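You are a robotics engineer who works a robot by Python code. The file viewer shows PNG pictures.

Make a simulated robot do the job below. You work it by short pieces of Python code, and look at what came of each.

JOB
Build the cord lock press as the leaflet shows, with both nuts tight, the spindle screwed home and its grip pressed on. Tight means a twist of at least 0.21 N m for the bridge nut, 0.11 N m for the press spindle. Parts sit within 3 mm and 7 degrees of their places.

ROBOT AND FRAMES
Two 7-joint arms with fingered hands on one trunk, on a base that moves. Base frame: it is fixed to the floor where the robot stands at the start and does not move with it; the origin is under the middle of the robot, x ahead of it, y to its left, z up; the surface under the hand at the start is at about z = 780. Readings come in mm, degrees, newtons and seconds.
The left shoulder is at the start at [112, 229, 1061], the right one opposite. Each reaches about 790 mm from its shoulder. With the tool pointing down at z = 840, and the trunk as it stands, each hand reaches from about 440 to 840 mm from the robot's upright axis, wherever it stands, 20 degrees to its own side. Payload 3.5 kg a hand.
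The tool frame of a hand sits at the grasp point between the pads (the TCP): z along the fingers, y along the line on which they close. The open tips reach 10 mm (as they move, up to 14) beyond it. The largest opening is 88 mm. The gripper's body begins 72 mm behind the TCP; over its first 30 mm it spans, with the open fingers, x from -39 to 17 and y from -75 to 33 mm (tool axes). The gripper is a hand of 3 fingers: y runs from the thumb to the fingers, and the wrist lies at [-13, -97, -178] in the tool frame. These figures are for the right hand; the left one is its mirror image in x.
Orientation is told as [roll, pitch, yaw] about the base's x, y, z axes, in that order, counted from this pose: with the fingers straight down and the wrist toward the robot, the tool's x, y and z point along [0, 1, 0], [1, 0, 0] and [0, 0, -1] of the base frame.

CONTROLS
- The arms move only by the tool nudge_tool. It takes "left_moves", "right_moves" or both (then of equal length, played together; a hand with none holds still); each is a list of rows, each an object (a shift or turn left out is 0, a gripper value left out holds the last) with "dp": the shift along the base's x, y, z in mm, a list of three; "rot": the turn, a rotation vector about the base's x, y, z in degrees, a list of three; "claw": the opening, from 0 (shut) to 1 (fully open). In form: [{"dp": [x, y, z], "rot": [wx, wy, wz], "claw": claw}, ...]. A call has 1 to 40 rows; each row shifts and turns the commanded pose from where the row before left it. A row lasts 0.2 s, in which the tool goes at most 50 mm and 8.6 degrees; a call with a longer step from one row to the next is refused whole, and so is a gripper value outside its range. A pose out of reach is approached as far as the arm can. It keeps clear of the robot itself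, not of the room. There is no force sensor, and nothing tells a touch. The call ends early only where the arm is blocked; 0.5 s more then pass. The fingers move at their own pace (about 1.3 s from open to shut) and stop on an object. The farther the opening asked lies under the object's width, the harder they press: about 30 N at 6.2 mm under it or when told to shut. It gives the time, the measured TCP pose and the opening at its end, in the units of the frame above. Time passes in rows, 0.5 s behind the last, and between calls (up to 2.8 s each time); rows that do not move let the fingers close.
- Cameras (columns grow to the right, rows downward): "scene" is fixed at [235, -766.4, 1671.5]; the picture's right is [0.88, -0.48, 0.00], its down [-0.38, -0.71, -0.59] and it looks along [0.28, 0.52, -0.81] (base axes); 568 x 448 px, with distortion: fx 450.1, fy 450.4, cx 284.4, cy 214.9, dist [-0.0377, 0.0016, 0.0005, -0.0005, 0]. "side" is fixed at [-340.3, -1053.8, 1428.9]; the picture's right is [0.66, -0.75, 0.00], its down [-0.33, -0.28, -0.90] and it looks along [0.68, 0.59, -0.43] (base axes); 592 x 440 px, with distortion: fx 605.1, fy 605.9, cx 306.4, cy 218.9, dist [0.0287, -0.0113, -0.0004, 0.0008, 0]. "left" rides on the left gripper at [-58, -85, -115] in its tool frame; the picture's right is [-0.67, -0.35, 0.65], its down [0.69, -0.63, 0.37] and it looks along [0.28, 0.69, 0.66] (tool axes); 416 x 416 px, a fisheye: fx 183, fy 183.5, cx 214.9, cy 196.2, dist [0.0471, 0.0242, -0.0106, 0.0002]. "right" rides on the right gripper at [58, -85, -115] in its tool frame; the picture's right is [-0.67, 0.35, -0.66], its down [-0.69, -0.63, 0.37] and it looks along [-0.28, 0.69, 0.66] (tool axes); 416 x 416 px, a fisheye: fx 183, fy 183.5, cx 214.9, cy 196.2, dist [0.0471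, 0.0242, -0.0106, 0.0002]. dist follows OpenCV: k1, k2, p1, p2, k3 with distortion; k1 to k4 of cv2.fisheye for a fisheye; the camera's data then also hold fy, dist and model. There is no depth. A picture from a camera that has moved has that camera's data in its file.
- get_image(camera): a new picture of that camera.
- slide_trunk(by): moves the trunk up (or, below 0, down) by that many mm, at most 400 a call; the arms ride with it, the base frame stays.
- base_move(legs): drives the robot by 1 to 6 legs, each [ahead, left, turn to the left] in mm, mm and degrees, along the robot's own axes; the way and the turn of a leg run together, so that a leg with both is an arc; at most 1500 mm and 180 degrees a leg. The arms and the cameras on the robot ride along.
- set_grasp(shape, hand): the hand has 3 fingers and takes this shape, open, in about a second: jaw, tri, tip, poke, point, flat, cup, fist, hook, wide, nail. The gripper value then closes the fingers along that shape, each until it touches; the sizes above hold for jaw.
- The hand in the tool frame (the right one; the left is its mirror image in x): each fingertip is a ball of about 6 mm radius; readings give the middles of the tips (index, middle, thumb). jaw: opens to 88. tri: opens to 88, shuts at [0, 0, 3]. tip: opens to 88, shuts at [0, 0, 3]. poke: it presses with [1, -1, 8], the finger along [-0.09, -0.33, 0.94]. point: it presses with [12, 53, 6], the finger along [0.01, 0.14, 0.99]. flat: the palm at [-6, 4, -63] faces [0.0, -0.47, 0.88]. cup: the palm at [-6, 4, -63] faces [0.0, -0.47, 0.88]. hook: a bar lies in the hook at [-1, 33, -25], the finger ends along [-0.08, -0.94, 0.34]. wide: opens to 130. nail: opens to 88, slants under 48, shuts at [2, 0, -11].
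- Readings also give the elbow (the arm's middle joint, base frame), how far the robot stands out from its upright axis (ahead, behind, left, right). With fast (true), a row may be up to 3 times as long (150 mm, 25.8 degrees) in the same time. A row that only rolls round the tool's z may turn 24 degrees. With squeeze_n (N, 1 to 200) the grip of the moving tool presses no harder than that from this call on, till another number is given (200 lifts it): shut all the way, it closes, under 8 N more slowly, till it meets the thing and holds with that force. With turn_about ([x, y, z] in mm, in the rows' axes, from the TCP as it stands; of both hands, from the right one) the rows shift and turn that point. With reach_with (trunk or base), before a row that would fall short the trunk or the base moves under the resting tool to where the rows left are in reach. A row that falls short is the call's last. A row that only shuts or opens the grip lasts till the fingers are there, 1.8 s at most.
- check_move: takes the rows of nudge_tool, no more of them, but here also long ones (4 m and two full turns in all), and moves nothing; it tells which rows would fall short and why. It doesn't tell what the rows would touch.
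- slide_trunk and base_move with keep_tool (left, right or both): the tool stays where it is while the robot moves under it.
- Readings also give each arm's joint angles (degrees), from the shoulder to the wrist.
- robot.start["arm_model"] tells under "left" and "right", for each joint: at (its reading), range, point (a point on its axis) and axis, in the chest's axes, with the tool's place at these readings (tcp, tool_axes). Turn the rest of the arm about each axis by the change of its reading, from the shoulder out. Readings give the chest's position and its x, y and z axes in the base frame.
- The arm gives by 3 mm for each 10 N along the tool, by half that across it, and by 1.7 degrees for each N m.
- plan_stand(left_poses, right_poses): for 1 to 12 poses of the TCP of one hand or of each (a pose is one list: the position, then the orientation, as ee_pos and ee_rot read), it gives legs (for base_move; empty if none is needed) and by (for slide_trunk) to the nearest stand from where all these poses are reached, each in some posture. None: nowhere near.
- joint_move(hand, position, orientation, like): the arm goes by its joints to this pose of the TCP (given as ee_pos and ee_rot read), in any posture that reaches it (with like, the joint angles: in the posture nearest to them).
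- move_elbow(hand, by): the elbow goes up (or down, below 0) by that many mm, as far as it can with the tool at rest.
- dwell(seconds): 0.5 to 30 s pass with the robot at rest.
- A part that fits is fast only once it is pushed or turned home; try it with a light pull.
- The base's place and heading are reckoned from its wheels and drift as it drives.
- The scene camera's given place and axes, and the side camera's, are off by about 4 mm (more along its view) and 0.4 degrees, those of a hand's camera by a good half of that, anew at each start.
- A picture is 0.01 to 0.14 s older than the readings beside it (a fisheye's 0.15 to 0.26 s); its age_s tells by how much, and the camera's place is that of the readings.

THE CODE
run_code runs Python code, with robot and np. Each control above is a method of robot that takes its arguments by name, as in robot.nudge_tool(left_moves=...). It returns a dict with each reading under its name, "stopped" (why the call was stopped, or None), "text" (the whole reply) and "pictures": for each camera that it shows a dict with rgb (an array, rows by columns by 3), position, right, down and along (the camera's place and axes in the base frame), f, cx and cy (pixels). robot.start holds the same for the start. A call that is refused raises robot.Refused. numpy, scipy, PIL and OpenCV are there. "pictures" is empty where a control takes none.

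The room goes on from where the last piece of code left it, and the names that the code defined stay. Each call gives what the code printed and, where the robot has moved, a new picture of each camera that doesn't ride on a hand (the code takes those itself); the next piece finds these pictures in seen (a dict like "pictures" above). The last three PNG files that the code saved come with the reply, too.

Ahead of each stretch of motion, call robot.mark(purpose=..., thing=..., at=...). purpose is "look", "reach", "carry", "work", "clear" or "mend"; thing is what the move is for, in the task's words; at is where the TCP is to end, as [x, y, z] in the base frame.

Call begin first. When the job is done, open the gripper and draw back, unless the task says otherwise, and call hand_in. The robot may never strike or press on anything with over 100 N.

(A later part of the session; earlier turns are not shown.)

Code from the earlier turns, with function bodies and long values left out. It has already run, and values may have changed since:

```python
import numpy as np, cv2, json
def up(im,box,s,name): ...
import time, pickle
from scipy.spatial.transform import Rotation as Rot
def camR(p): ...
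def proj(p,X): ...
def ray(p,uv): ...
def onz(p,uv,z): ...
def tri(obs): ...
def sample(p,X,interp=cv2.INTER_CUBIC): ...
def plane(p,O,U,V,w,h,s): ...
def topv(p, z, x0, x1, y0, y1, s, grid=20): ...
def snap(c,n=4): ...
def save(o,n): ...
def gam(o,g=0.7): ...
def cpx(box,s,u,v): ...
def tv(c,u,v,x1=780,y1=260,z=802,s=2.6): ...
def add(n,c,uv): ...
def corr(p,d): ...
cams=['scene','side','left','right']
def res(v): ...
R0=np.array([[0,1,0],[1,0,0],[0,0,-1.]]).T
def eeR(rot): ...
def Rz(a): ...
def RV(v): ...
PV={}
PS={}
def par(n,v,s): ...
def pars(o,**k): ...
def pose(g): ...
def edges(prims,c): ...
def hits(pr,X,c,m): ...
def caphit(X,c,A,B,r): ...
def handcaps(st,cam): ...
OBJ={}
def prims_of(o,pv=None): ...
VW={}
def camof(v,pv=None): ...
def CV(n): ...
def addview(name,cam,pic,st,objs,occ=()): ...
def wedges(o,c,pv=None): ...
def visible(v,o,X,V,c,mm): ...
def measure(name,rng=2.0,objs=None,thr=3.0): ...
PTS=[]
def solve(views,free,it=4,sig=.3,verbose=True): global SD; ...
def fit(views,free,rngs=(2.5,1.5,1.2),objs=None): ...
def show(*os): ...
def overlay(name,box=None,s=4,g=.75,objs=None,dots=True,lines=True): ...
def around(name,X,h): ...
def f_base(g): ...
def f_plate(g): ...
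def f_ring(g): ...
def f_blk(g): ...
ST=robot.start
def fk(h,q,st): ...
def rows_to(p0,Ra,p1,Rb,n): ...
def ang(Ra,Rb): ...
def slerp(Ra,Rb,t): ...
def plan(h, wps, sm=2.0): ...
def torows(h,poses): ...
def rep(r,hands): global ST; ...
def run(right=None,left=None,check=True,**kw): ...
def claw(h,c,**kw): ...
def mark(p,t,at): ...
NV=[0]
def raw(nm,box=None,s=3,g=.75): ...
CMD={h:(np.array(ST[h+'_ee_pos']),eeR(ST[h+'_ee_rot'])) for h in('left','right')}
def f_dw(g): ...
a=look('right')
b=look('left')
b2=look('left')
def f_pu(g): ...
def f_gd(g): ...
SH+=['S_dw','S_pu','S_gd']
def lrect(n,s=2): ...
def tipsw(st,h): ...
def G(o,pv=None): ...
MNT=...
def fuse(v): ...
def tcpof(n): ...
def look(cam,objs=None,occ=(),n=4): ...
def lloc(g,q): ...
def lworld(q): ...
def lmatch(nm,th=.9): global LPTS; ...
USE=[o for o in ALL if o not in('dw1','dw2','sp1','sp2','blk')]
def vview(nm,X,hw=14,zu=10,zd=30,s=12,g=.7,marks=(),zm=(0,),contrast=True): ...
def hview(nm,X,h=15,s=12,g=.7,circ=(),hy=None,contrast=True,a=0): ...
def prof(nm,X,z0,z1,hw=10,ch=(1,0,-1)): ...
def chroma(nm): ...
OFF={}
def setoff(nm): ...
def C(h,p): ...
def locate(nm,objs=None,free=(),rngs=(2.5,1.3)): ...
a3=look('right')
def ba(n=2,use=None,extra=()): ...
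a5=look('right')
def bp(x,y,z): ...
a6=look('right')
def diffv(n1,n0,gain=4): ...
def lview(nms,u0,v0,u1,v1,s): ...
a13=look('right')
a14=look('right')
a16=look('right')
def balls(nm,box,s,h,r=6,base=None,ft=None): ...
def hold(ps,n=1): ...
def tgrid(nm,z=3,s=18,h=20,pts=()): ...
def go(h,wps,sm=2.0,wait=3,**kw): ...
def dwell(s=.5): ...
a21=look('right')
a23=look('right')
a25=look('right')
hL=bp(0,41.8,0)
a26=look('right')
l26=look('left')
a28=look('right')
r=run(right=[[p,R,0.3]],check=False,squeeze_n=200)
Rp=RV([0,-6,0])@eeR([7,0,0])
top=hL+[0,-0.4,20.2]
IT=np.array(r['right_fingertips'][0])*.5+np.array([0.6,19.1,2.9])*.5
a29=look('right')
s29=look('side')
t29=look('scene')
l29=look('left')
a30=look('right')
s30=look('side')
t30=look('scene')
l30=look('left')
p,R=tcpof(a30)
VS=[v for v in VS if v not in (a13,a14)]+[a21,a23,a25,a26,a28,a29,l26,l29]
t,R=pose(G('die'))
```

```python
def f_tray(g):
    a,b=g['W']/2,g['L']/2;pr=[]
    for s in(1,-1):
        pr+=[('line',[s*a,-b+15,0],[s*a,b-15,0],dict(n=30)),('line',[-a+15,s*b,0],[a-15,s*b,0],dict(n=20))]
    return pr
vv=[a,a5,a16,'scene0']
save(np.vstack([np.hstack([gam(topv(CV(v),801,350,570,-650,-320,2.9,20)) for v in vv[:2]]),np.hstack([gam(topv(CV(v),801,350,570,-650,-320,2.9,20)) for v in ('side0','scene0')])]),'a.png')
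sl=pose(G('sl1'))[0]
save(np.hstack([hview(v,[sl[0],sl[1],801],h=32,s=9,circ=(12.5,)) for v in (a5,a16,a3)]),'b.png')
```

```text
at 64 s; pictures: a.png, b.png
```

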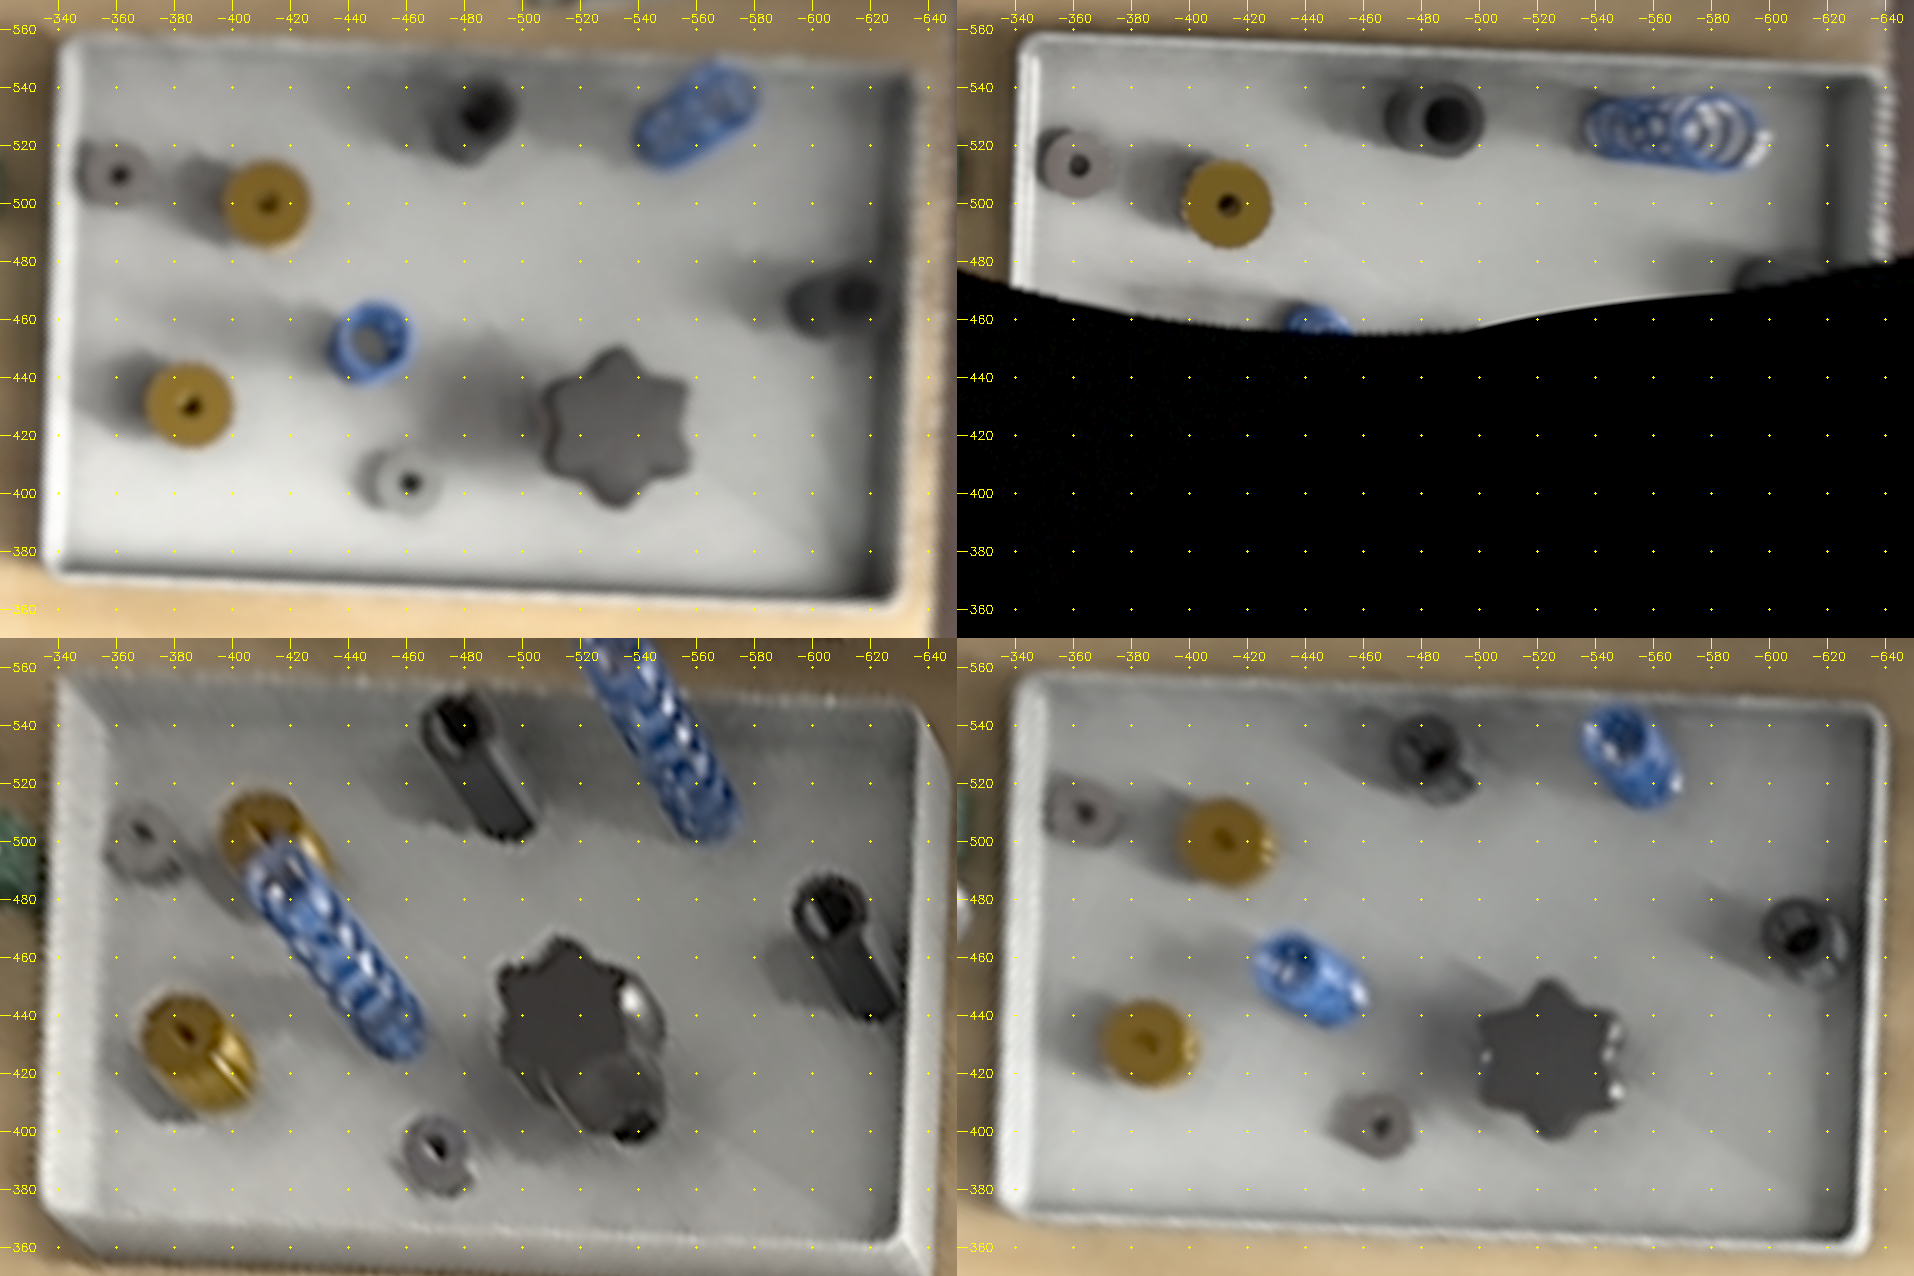

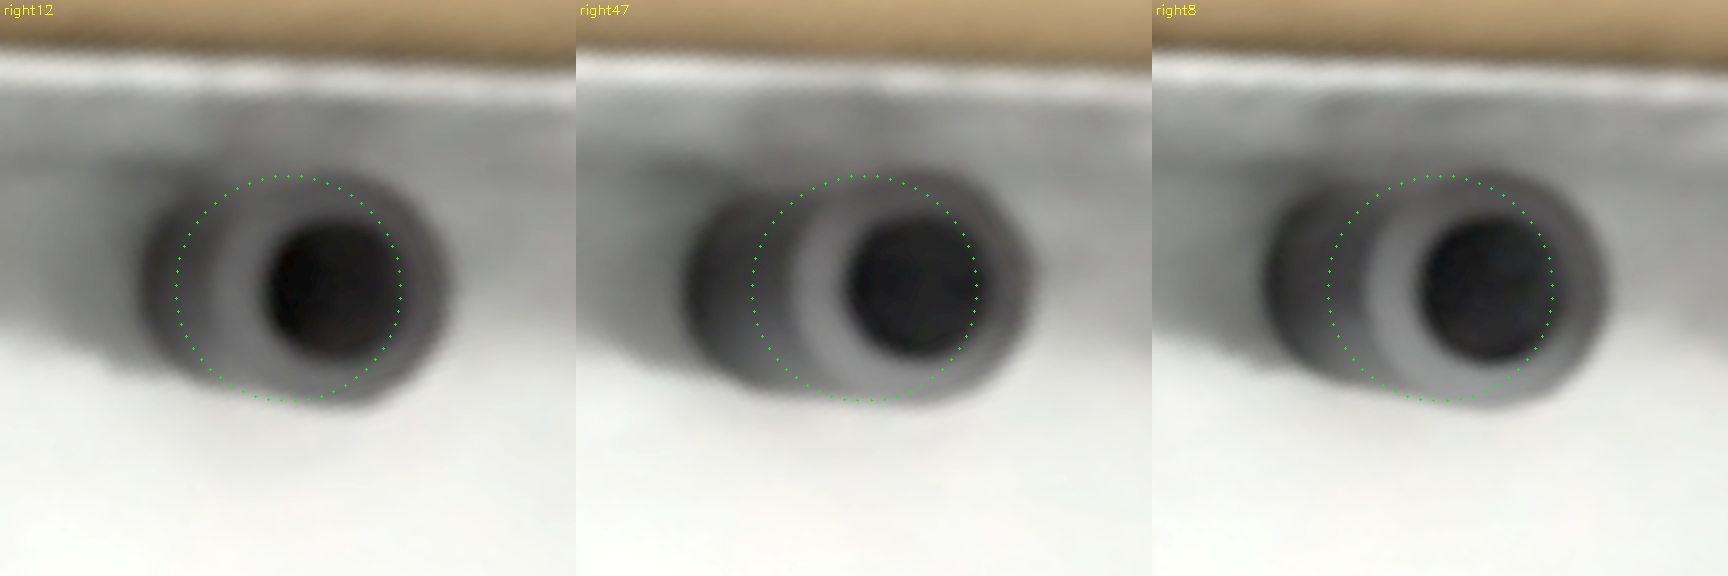

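```python
locate(l29)
Rdie=eeR([0,0,PV['die.a']]);tdie=pose(G('die'))[0]
gd=tdie+[0,0,-6.5]-Rdie@[1.2,-0.6,3.2]
Rs1=Rz(35)@RV([0,-2,0])@eeR([30,0,0])
mark('reach','die',gd)
p,R=CMD['right']
pr=plan('right',[(p+[0,0,22],R,14),([503,-165,900],None,35,0.36),([508,-180,978],eeR([12,-4,0]),40),([515,-300,985],Rz(15)@eeR([22,-3,0]),42),([529,-470,930],Rs1,40),([530,-485,880],Rs1,25)])
pl=plan('left',[(C('left',gd+[0,0,45]),Rdie,14),(C('left',gd),Rdie,10)])
pl=[[CMD['left'][0],CMD['left'][1],None]]*max(0,len(pr)-len(pl))+pl
run(right=hold(pr,3),left=hold(pl,3))
l31=look('left');locate(l31,free=['die']);a31=look('right');locate(a31)
show('die');p,R=tcpof(l31);print('die in tool',R.T@(pose(G('die'))[0]-p))
save(np.hstack([overlay(l31,s=2),overlay(a31,s=2)]),'a.png')
save(balls(l31,around(l31,tdie,80),6,'left',r=4,base=overlay(l31,around(l31,tdie,80),6)),'b.png')
```

```text
{'left89': (645, 0.13)}
left89 0=0.50(0.07) 1=-0.16(0.08) 2=-0.17(0.14) 3=0.04(0.02) 4=-0.03(0.03) 5=-0.02(0.02)
true [459.84 109.74 902.56] off [-1.16  1.74  2.56] [-0.15  0.11  0.24]
t 69.4 right [528.9, -485.5, 880.4] [29.8, -1.9, 34.9] err [-1.1 -0.5  0.4] [-0.22 -0.03 -0.11] w 31.4 [[0.3, 22.0, 3.6], [-6.7, -4.1, -39.3], [-0.2, -23.0, 2.2]]
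t 69.4 left [459.9, 119.5, 807.3] [-0.2, 0.1, -20.1] err [-1.45  0.38  0.44] [-0.15  0.16  0.39] w 61.4 [[-5.2, 36.1, 4.2], [9.7, 35.0, 3.4], [0.5, -36.5, 3.2]]
{'left94': (455, 0.14)}
left94 0=0.33(0.15) 1=0.25(0.13) 2=1.45(0.15) 3=-0.07(0.02) 4=0.09(0.03) 5=-0.06(0.02)
true [460.01 120.99 809.13] off [-1.34  1.87  2.28] [-0.19  0.19  0.3 ]
{'right95': (953, 0.27)}
right95 0=-1.82(0.06) 1=1.95(0.06) 2=0.25(0.11) 3=-0.01(0.02) 4=0.02(0.02) 5=0.04(0.01)
true [ 526.85 -483.12  880.57] off [-3.15  1.88  0.57] [-0.12  0.01 -0.09]
die x=459.82 y=122.23 z=813.20 a=-20.32
die in tool [ 1.08 -0.62 -4.07]
at 69 s; pictures: scene, side, a.png, b.png
```

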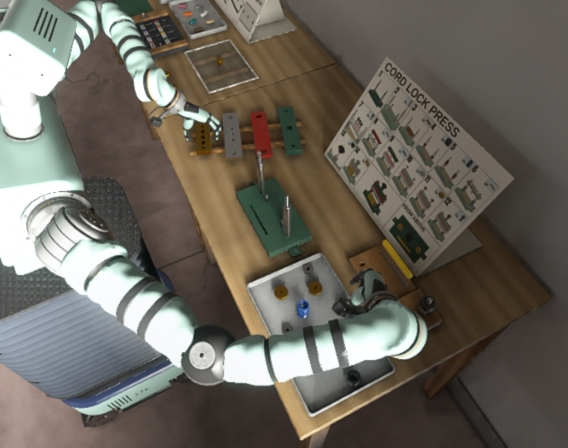

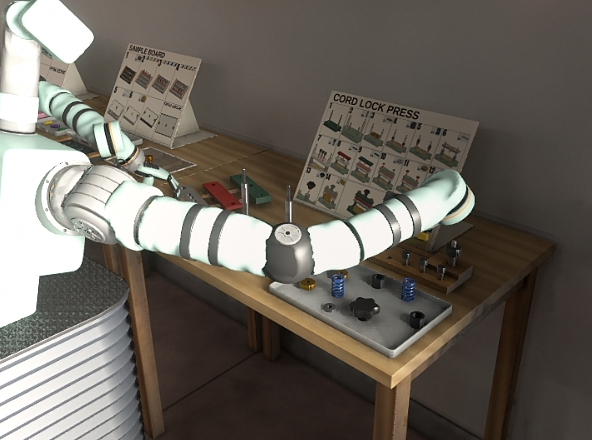

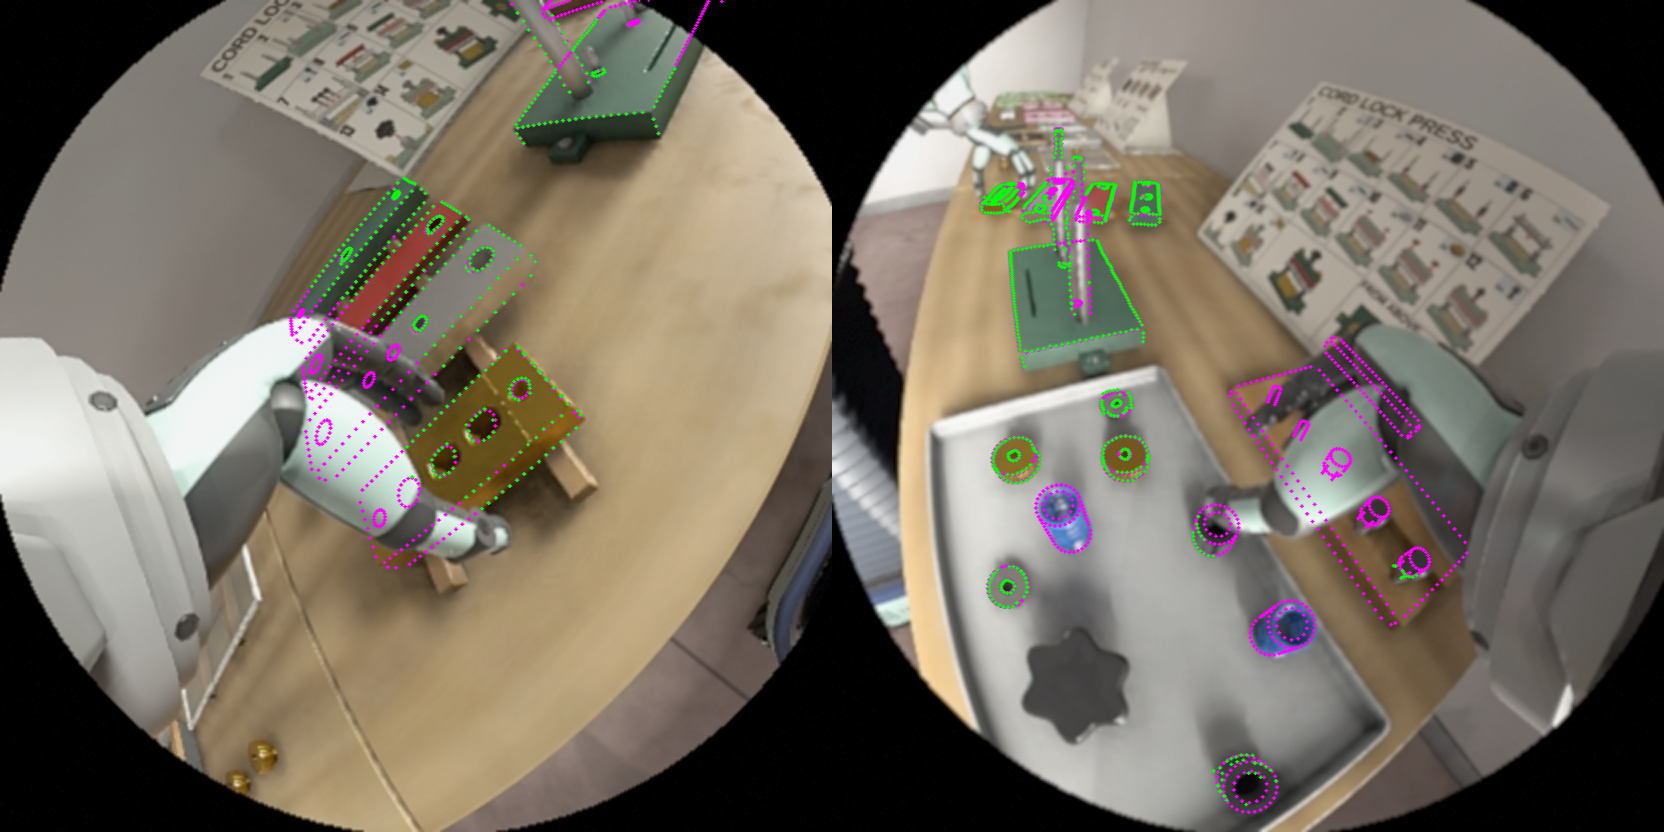

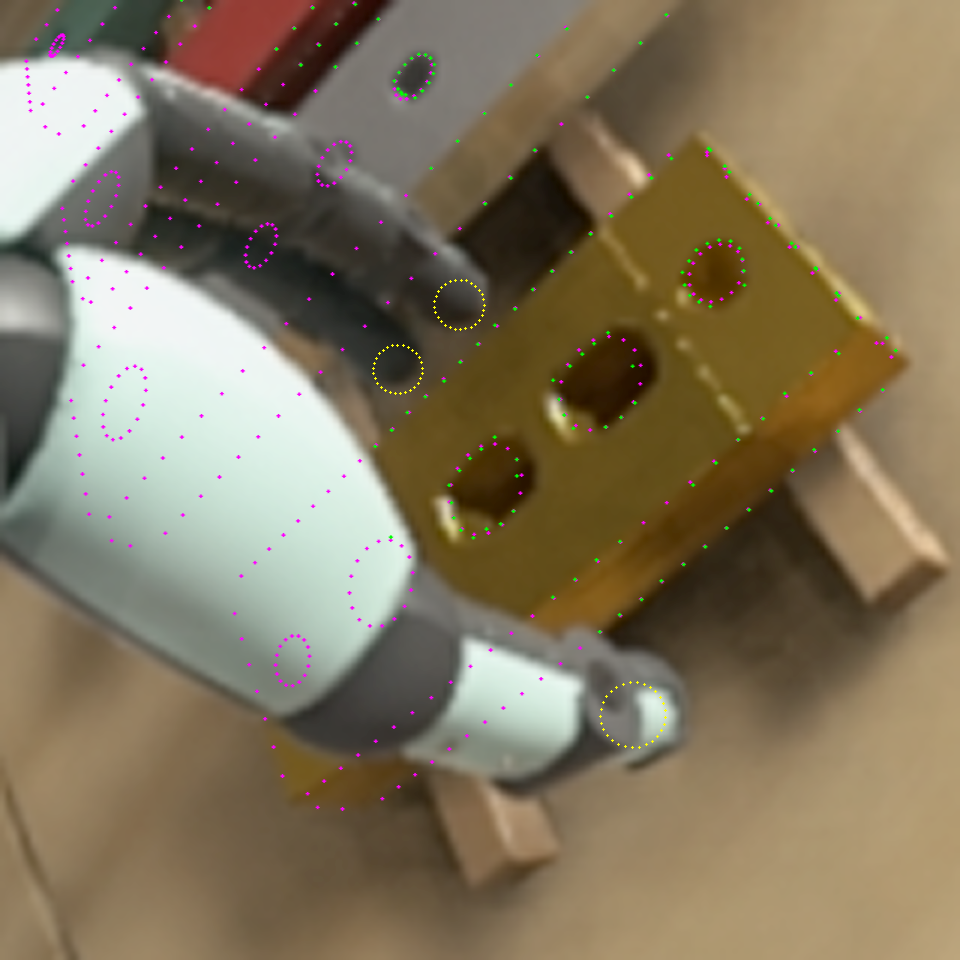

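```python
print(ST['right_elbow'],ST['left_elbow'],ST['right_joint angles'],ST['left_joint angles'])
VS=[v for v in VS if v not in (a21,a25,l26,b2,a6)]+[l31,a31]
PS['S_w.H']=0;PV['S_w.H']=4.3
ba(2)
show('left','right','base','die','S_die','sl1','sl2')
for v in VS:
    if VW[v]['cam'] in MNT: print(v,np.array([PV['%s.%d'%(v,i)] for i in range(6)]))
setoff(l31);setoff(a31)
p,R=tcpof(l31);print('die in tool',R.T@(pose(G('die'))[0]-p))
p,R=CMD['left']
r=run(left=hold([[p,R,0.0]],1),check=False,squeeze_n=30)
```

```text
[233.8, -508.9, 990.5] [333.7, 443.4, 1062.2] [47.8, 77.0, -10.5, 55.0, 156.1, -114.1, -0.1] [92.7, 70.2, -84.1, 137.7, 66.0, -78.1, 103.5]
{'scene0': (1413, 0.19), 'side0': (1330, 0.15), 'left0': (1109, 0.19), 'right0': (1053, 0.26), 'right1': (746, 0.23), 'left2': (1018, 0.17), 'right5': (321, 0.18), 'right8': (234, 0.16), 'right47': (284, 0.2), 'right65': (177, 0.21), 'right74': (680, 0.23), 'right82': (537, 0.23), 'right86': (711, 0.19), 'left89': (647, 0.13), 'left94': (457, 0.14), 'right95': (981, 0.23)}
{'scene0': (1417, 0.19), 'side0': (1335, 0.15), 'left0': (1092, 0.2), 'right0': (1049, 0.26), 'right1': (754, 0.22), 'left2': (1013, 0.17), 'right5': (322, 0.17), 'right8': (232, 0.16), 'right47': (282, 0.2), 'right65': (178, 0.21), 'right74': (670, 0.23), 'right82': (535, 0.23), 'right86': (712, 0.2), 'left89': (645, 0.13), 'left94': (456, 0.15), 'right95': (981, 0.22)}
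left 0=-1.55(0.80) 1=0.65(0.71) 2=2.07(0.73) 3=-0.14(0.06) 4=-0.19(0.06) 5=0.04(0.06)
right 0=2.18(0.62) 1=-0.33(0.69) 2=-4.67(0.58) 3=0.06(0.05) 4=0.29(0.04) 5=0.30(0.04)
base x=515.59(0.66) y=-192.37(0.53) z=803.88(0.63) a=-2.23(0.06)
die x=460.82(0.78) y=122.75(0.68) z=811.89(0.65) a=-20.51(0.10)
S_die W=39.81(0.11) L=103.39(0.27) H=15.52(0.17) sp=84.61(0.30) r=4.41(0.08) rc=6.31(0.07) pp=21.58(0.15)
sl1 x=529.86(0.67) y=-483.65(0.53) z=807.15(0.63)
sl2 x=467.36(0.72) y=-611.25(0.58) z=806.95(0.64)
left0 [-0.66  0.1   0.03 -0.07  0.06 -0.02]
right0 [-0.2  -0.68 -0.16 -0.05  0.07  0.02]
right1 [ 0.45 -0.73 -0.83 -0.02 -0.02  0.07]
left2 [ 0.35 -0.29 -1.7   0.02 -0.08  0.1 ]
right5 [-0.44  0.73 -0.88  0.01  0.05  0.09]
right8 [ 0.5   0.9   0.48  0.06 -0.02  0.06]
right47 [-0.12  0.1   1.11 -0.04 -0.01 -0.05]
right65 [ 0.17  0.93 -0.2   0.04  0.02 -0.03]
right74 [-0.05 -0.59  1.04 -0.08 -0.07 -0.02]
right82 [ 0.16 -0.33  0.16  0.01 -0.04 -0.09]
right86 [-0.03 -0.13  0.27  0.09 -0.1  -0.04]
left89 [ 0.49 -0.28 -0.72  0.08 -0.06 -0.01]
left94 [ 0.22  0.12  0.86 -0.03  0.06 -0.06]
right95 [-0.98  0.71 -0.13  0.01  0.02 -0.01]
true [459.9  120.85 808.55] off [-1.45  1.74  1.69] [-0.15  0.16  0.31]
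true [ 527.69 -484.37  880.2 ] off [-2.31  0.63  0.2 ] [-0.11  0.01 -0.14]
die in tool [ 2.09  0.2  -3.35]
t 71.5 left [459.8, 119.4, 807.0] [-0.1, 0.0, -20.4] err [-1.55  0.28  0.14] [-0.09  0.03  0.09] w 27.9 [[-0.7, 22.5, 2.3], [9.3, 22.8, 3.4], [-1.0, -22.7, 3.5]]
at 72 s; pictures: scene, side
```

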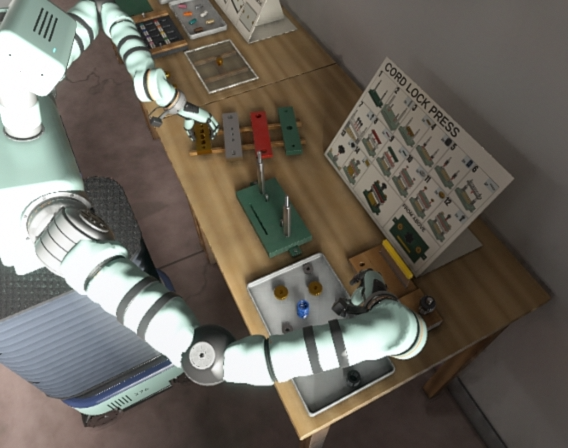

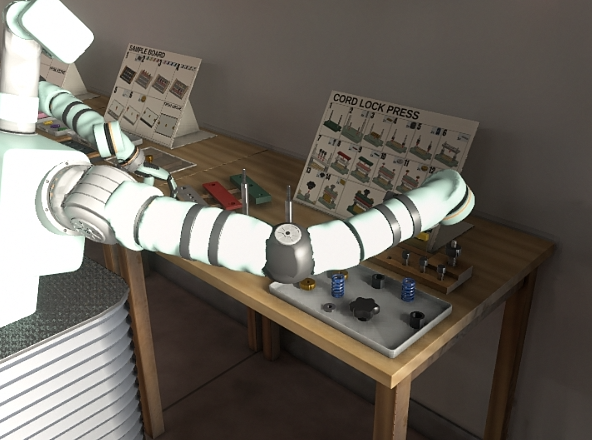

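```python
def newobj(n,src,t,R,sp=3,sa=3):
    OBJ[n]=OBJ[src];a_=np.degrees(np.arctan2(R[1,0],R[0,0]));rv=Rot.from_matrix(Rz(-a_)@R).as_rotvec(degrees=True)
    pars(n,x=(t[0],sp),y=(t[1],sp),z=(t[2],sp),a=(a_,sa),rx=(rv[0],sa),ry=(rv[1],sa))
    return n
def intool(o,v):
    p,R=tcpof(v);t,Ro=pose(G(o));return R.T@(t-p),R.T@Ro
def fromtool(rel,v):
    p,R=tcpof(v);return p+R@rel[0],R@rel[1]
STAT=[o for o in USE if o!='die'];OCC=['sp1','sp2','blk']
def look(cam,objs=None,occ=None,n=4):
    NV[0]+=1;nm='%s%d'%(cam,NV[0]);addview(nm,cam,snap(cam,n),ST,objs if objs is not None else STAT,OCC if occ is None else occ)
    if cam in MNT: fuse(VW[nm]);VW[nm]['cmd']=(CMD[cam][0].copy(),CMD[cam][1].copy())
    return nm
def locate(nm,objs=None,free=(),rngs=(2.5,1.3),quiet=False):
    objs=objs or [o for o in VW[nm]['objs'] if o in STAT or o in USE]
    for r in rngs:
        measure(nm,r,[o for o in objs if o in VW[nm]['objs']]);k=lmatch(nm);solve([nm],[nm]+list(free),3,verbose=(r==rngs[-1] and not quiet))
    if VW[nm]['cam'] in MNT:
        if not quiet: print(nm,'res',np.array([PV['%s.%d'%(nm,i)] for i in range(6)]),end=' ')
        setoff(nm)
def track(h,rel,src,cams_=('scene','side'),rngs=(3,2,1.3,1.0),sp=2,sa=2.5,other=False):
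    v=look(h);n=newobj('%s_%d'%(src,NV[0]),src,*fromtool(rel,v),sp,sa);VW[v]['occ']=VW[v]['occ']+[n]
    locate(v);VW[v]['occ'].remove(n);newobj(n,src,*fromtool(rel,v),sp,sa)
    vs=[v]+[look(c) for c in cams_]
    if other:
        o='left' if h=='right' else 'right';w=look(o);VW[w]['occ']=VW[w]['occ']+[n];locate(w);VW[w]['occ'].remove(n);vs.append(w)
    for w in vs: VW[w]['objs']=VW[w]['objs']+[n]
    fit(vs,[n],rngs,[n]);show(n)
    r=intool(n,v);print('in tool',r[0],Rot.from_matrix(r[1]@R0).as_rotvec(degrees=True),{w:len(VW[w]['meas'].get(n,[[]])[0]) for w in vs})
    return n,vs,r
def ovs(n,vs,h=70,W=1950):
    t=pose(G(n))[0];px=min(W//len(vs),900);o=[]
    for v in vs:
        q=CV(v);hh=int(np.clip(h*q['f']/np.linalg.norm(t-q['position']),12,200));s=max(1,px//(2*hh))
        o.append(cv2.resize(overlay(v,around(v,t,hh),s,objs=[n]),(px,px),interpolation=cv2.INTER_LINEAR))
    return np.hstack(o)
rel=intool('die',l31)
mark('carry','die',[515,-194,817])
p,R=CMD['left']
go('left',[(p+[0,0,6],R,4),(p+[0,0,24],R,8)],sm=1)
n1,vs1,rel1=track('left',rel,'die',('scene',))
print(rel[0])
save(ovs(n1,vs1),'a.png')
```

```text
t 73.2 left [459.9, 120.3, 833.0] [0.0, 0.1, -20.1] err [-1.45  1.18  2.14] [0.03 0.09 0.39] w 26.1 [[-5.1, 22.2, 4.1], [10.4, 21.2, 3.5], [0.4, -23.8, 3.6]]
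{'left96': (383, 0.13)}
left96 res [ 0.19 -0.39  0.17 -0.13  0.05 -0.07] true [459.74 120.11 833.34] off [-1.61  0.99  2.49] [-0.14  0.19  0.3 ]
{'left96': (51, 0.3), 'scene97': (141, 0.24)}
die_96 x=460.45(0.16) y=122.69(0.09) z=836.01(0.20) a=-21.57(0.25) rx=-2.29(0.30) ry=-1.77(0.76)
in tool [ 2.66 -0.23 -2.67] [-1.87 -2.11  1.39] {'left96': 51, 'scene97': 141}
[ 2.09  0.2  -3.35]
at 73 s; pictures: scene, side, a.png
```

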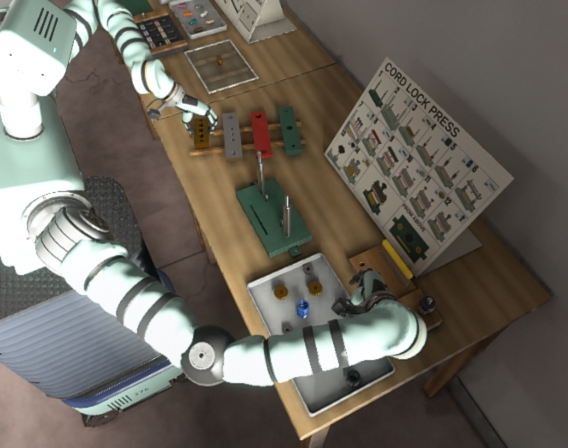

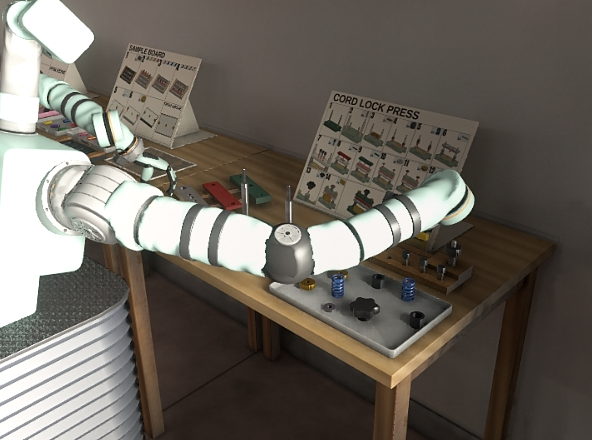

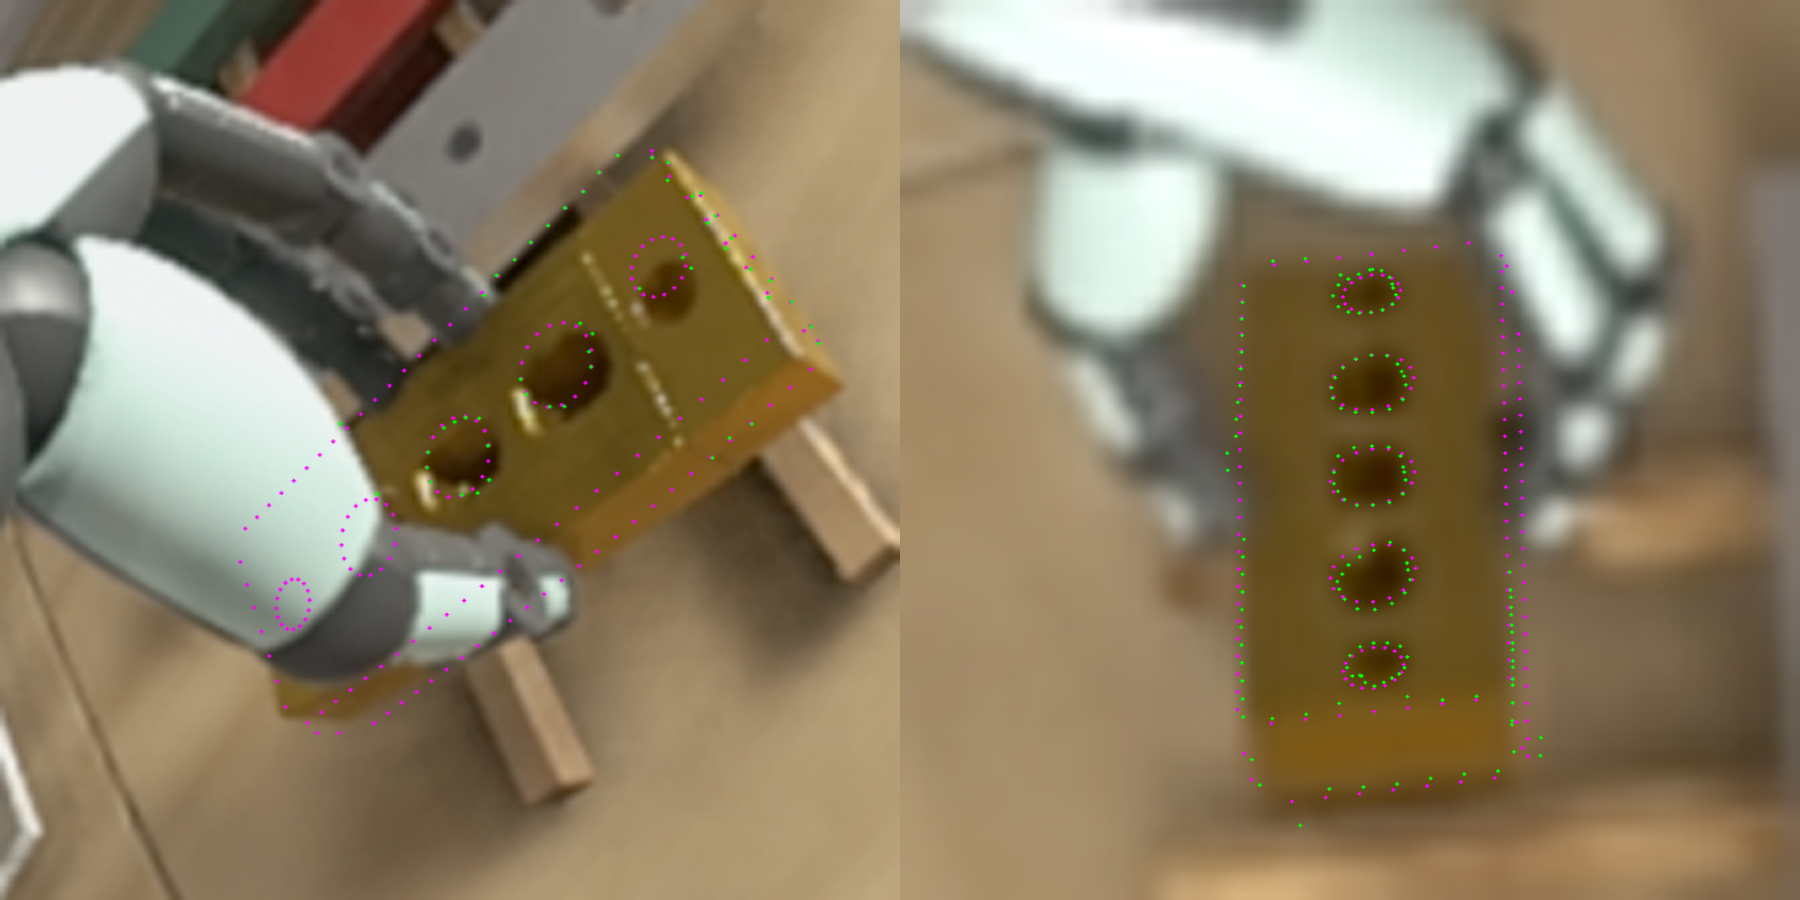

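```python
def gradims(v,sg):
    key=('g',sg)
    if key not in v:
        im=cv2.GaussianBlur(v['pic']['rgb'].astype(np.float32),(0,0),sg)
        v[key]=(cv2.Sobel(im,cv2.CV_32F,1,0)/8*sg,cv2.Sobel(im,cv2.CV_32F,0,1)/8*sg)
    return v[key]
def search(n,vs,sp=2.5,sa=5,N=500,it=7,keys=('x','y','z','a','rx','ry')):
    t0,Ra=pose(G(n));dat=[]
    for w in vs:
        v=VW[w];q=camof(v);X,T,V,K=wedges(n,q['position']);V=visible(v,n,X,V,q['position'],1.0)
        uv=proj(q,X);H,W=q['rgb'].shape[:2];V&=(uv[:,0]>5)&(uv[:,0]<W-6)&(uv[:,1]>5)&(uv[:,1]<H-6)
        if V.sum()<5: continue
        u=uv[V];dens=(np.linalg.norm(u[:,None]-u[None],axis=2)<3).sum(1)
        dat.append((v,q,(X[V]-t0)@Ra,T[V]@Ra,1/np.sqrt(dens)))
    allk=('x','y','z','a','rx','ry');m=np.array([G(n).get(k,0) for k in allk]);m0=m.copy();s0=np.array([(sp if i<3 else sa) if k in keys else 1e-6 for i,k in enumerate(allk)]);Cv=np.diag(s0**2);rng=np.random.default_rng(0)
    for k in range(it):
        S=rng.multivariate_normal(m,Cv,N);S[0]=m;sg=1.6 if k<it//2 else .9
        Rs=(Rot.from_euler('z',S[:,3:4],degrees=True)*Rot.from_rotvec(np.c_[S[:,4:6],np.zeros(N)],degrees=True)).as_matrix();sc=np.zeros(N)
        for v,q,Xl,Tl,w in dat:
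            X=np.einsum('nij,kj->nki',Rs,Xl)+S[:,None,:3];T=np.einsum('nij,kj->nki',Rs,Tl)
            uv=proj(q,X);t=proj(q,X+.1*T)-uv;t/=np.linalg.norm(t,axis=2,keepdims=True)+1e-12;gx,gy=gradims(v,sg);u=uv.astype(np.float32)
            A=cv2.remap(gx,u[...,0],u[...,1],cv2.INTER_LINEAR);B=cv2.remap(gy,u[...,0],u[...,1],cv2.INTER_LINEAR)
            gn=np.linalg.norm(-t[...,1:]*A+t[...,:1]*B,axis=2);gt=np.linalg.norm(t[...,:1]*A+t[...,1:]*B,axis=2)
            sc+=(np.tanh(np.maximum(gn-gt,0)/8)*w).sum(1)
        sc-=.5*(((S-m0)/s0)**2).sum(1)*.3
        E=S[np.argsort(-sc)[:N//12]];m=E.mean(0);Cv=np.cov(E.T)*1.3+np.diag((s0*.02)**2)
    for k,x in zip(allk,m):
        if k in keys: PV[n+'.'+k]=x
def refit(n,vs,**kw):
    search(n,vs,**kw);fit(vs,[n],(1.5,1.2,1.0),[n]);show(n)
    r=intool(n,vs[0]);print('in tool',r[0],Rot.from_matrix(r[1]@R0).as_rotvec(degrees=True),{w:len(VW[w]['meas'].get(n,[[]])[0]) for w in vs});return r
def track(h,rel,src,cams_=('scene','side'),sp=2.5,sa=4,other=False,keys=('x','y','z','a','rx','ry')):
    v=look(h);n=newobj('%s_%d'%(src,NV[0]),src,*fromtool(rel,v),sp,sa);VW[v]['occ']=VW[v]['occ']+[n]
    locate(v);VW[v]['occ'].remove(n);newobj(n,src,*fromtool(rel,v),sp,sa)
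    for k in('x','y','z','a','rx','ry'):
        if k not in keys: PS[n+'.'+k]=0
    vs=[v]+[look(c) for c in cams_]
    if other:
        o='left' if h=='right' else 'right';w=look(o);VW[w]['occ']=VW[w]['occ']+[n];locate(w);VW[w]['occ'].remove(n);vs.append(w)
    for w in vs: VW[w]['objs']=VW[w]['objs']+[n]
    return n,vs,refit(n,vs,sp=sp,sa=sa,keys=keys)
for k in('a','rx','ry'): PS[n1+'.'+k]=6
rel1=refit(n1,vs1)
save(ovs(n1,vs1),'a.png')
```

```text
{'left96': (80, 0.3), 'scene97': (134, 0.35)}
die_96 x=460.38(0.15) y=124.24(0.07) z=834.21(0.20) a=-23.25(0.23) rx=-0.06(0.29) ry=-1.24(0.37)
in tool [ 4.1  -0.82 -0.88] [-1.36  0.11  3.06] {'left96': 80, 'scene97': 134}
at 73 s; pictures: a.png
```

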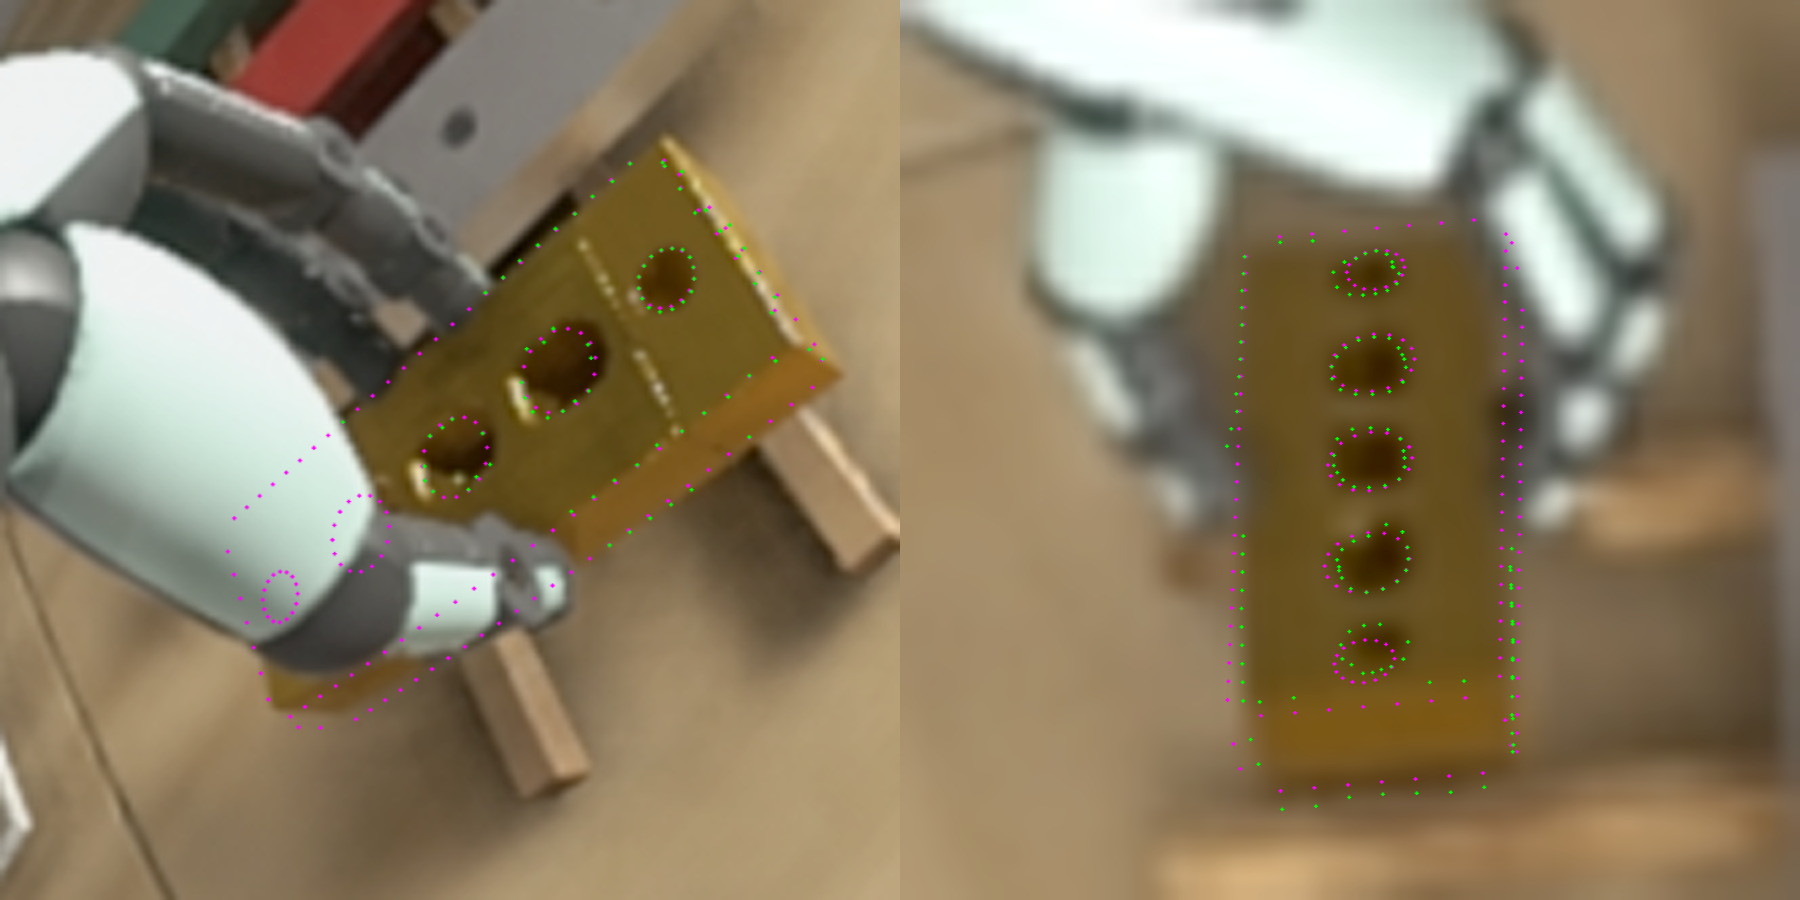

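```python
def ovpx(n,vs,i,u,v,h=70,W=1950,t=None):
    t=pose(G(n))[0] if t is None else t;px=min(W//len(vs),900);q=CV(vs[i]);hh=int(np.clip(h*q['f']/np.linalg.norm(t-q['position']),12,200));bx=around(vs[i],t,hh)
    return cpx(bx,px/(2*hh),u-i*px,v)
def ptfit(n,vs,pts,**kw):
    t=pose(G(n))[0].copy();keep={w:VW[w]['meas'].pop(n,None) for w in vs};L0=len(PTS)
    for i,u,v,X in pts: PTS.append((vs[i],n,(lambda g,X=X:X),ovpx(n,vs,i,u,v,t=t,**kw),.5))
    solve(vs,[n],8,sig=1.0);del PTS[L0:];show(n)
for k in('a','rx','ry'): PS[n1+'.'+k]=15
ptfit(n1,vs1,[(0,663,145,[20,-52,0]),(0,803,347,[-20,-52,0]),(0,843,375,[-20,-52,-16]),(0,275,708,[-20,52,-16]),(0,668,278,[0,-42,0]),(1,1372,272,[0,42,0]),(1,1375,648,[0,-42,0]),(1,1372,458,[0,0,0])])
fit(vs1,[n1],(1.5,1.2,1.0),[n1]);show(n1);rel1=intool(n1,vs1[0]);print(rel1[0])
save(ovs(n1,vs1),'a.png')
```

```text
{'left96': (10, 0.49), 'scene97': (6, 0.66)}
die_96 x=460.94(0.42) y=122.90(0.23) z=835.58(0.82) a=-26.09(0.44) rx=1.22(1.07) ry=-1.65(1.32)
{'left96': (81, 0.3), 'scene97': (124, 0.45)}
die_96 x=460.72(0.17) y=123.90(0.07) z=835.02(0.22) a=-25.23(0.23) rx=-0.58(0.27) ry=-0.80(0.35)
[ 3.89 -0.39 -1.68]
at 73 s; pictures: a.png
```

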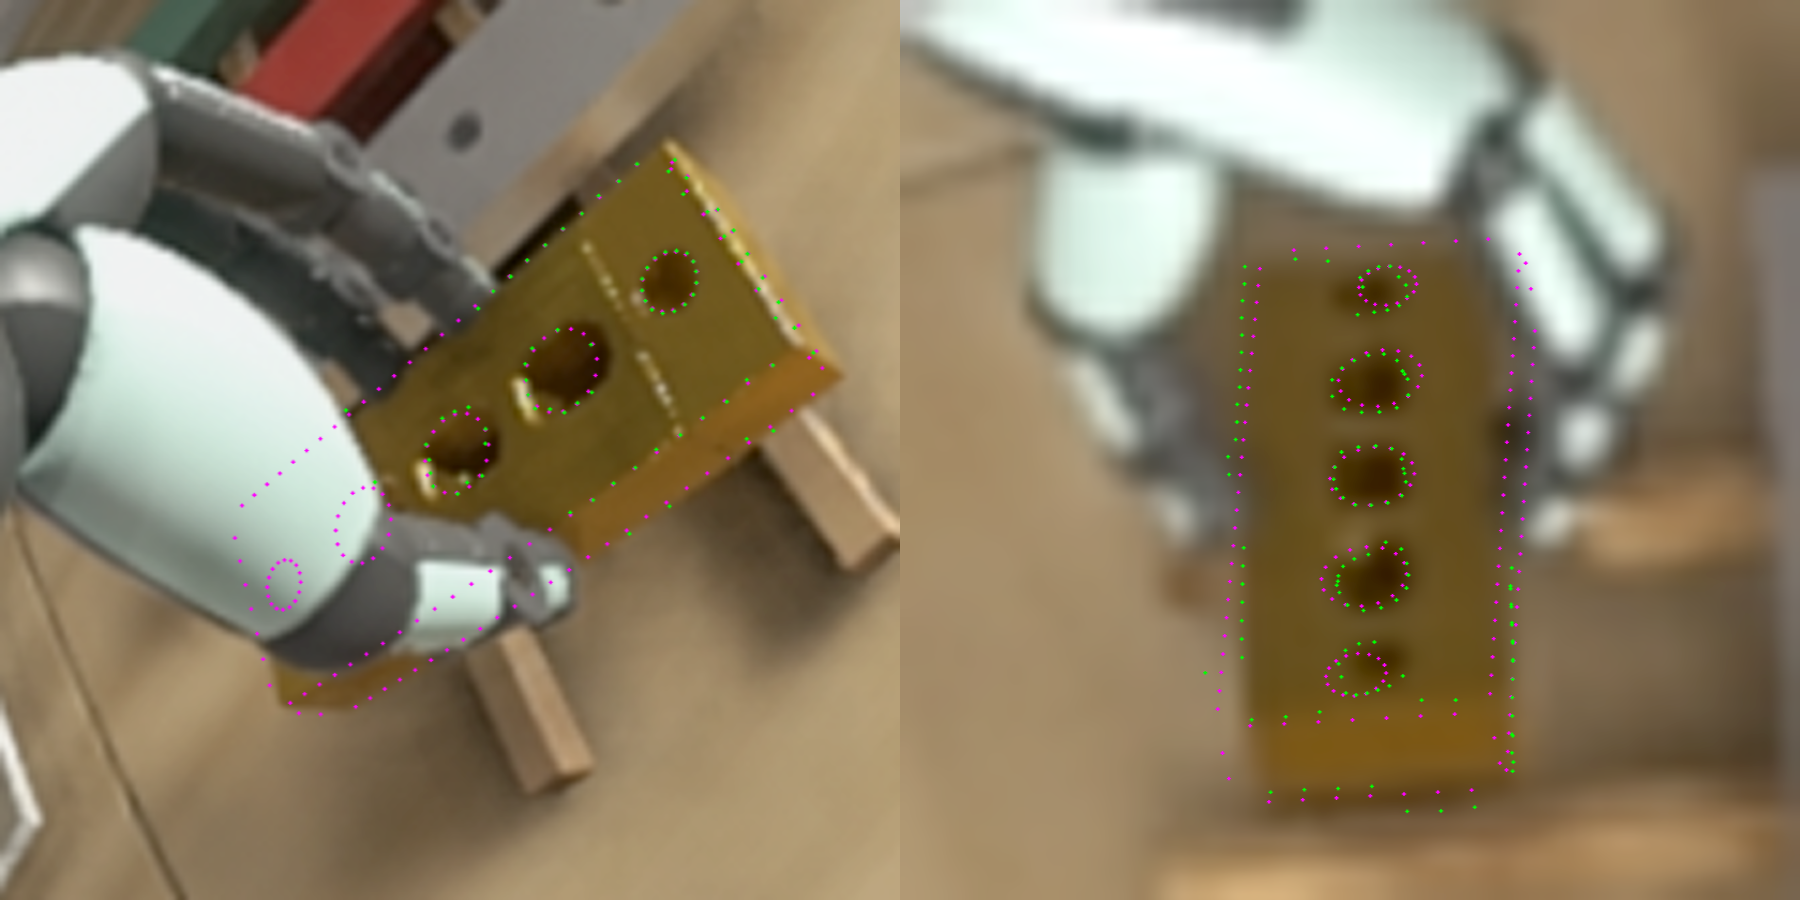

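```python
dwell();print(ST['t'],ST['left_fingertips'],ST['left_grip_width'])
n2,vs2,rel2=track('left',rel,'die',('scene',),sa=6)
save(ovs(n2,vs2),'a.png')
```

```text
73.7 [[-2.9, 22.1, 3.6], [10.7, 21.0, 3.1], [-4.4, -24.0, 1.6]] 26.0
{'left98': (392, 0.11)}
left98 res [ 0.48 -0.57  0.38 -0.12  0.06 -0.07] true [460.02 119.93 833.56] off [-1.33  0.81  2.7 ] [-0.13  0.2   0.3 ]
{'left98': (92, 0.25), 'scene99': (146, 0.3)}
die_98 x=459.47(0.15) y=122.46(0.06) z=835.84(0.19) a=-12.03(0.21) rx=-4.11(0.23) ry=1.59(0.28)
in tool [ 2.18 -1.4  -2.29] [ 1.14 -4.03 -8.15] {'left98': 92, 'scene99': 146}
at 74 s; pictures: scene, side, a.png
```

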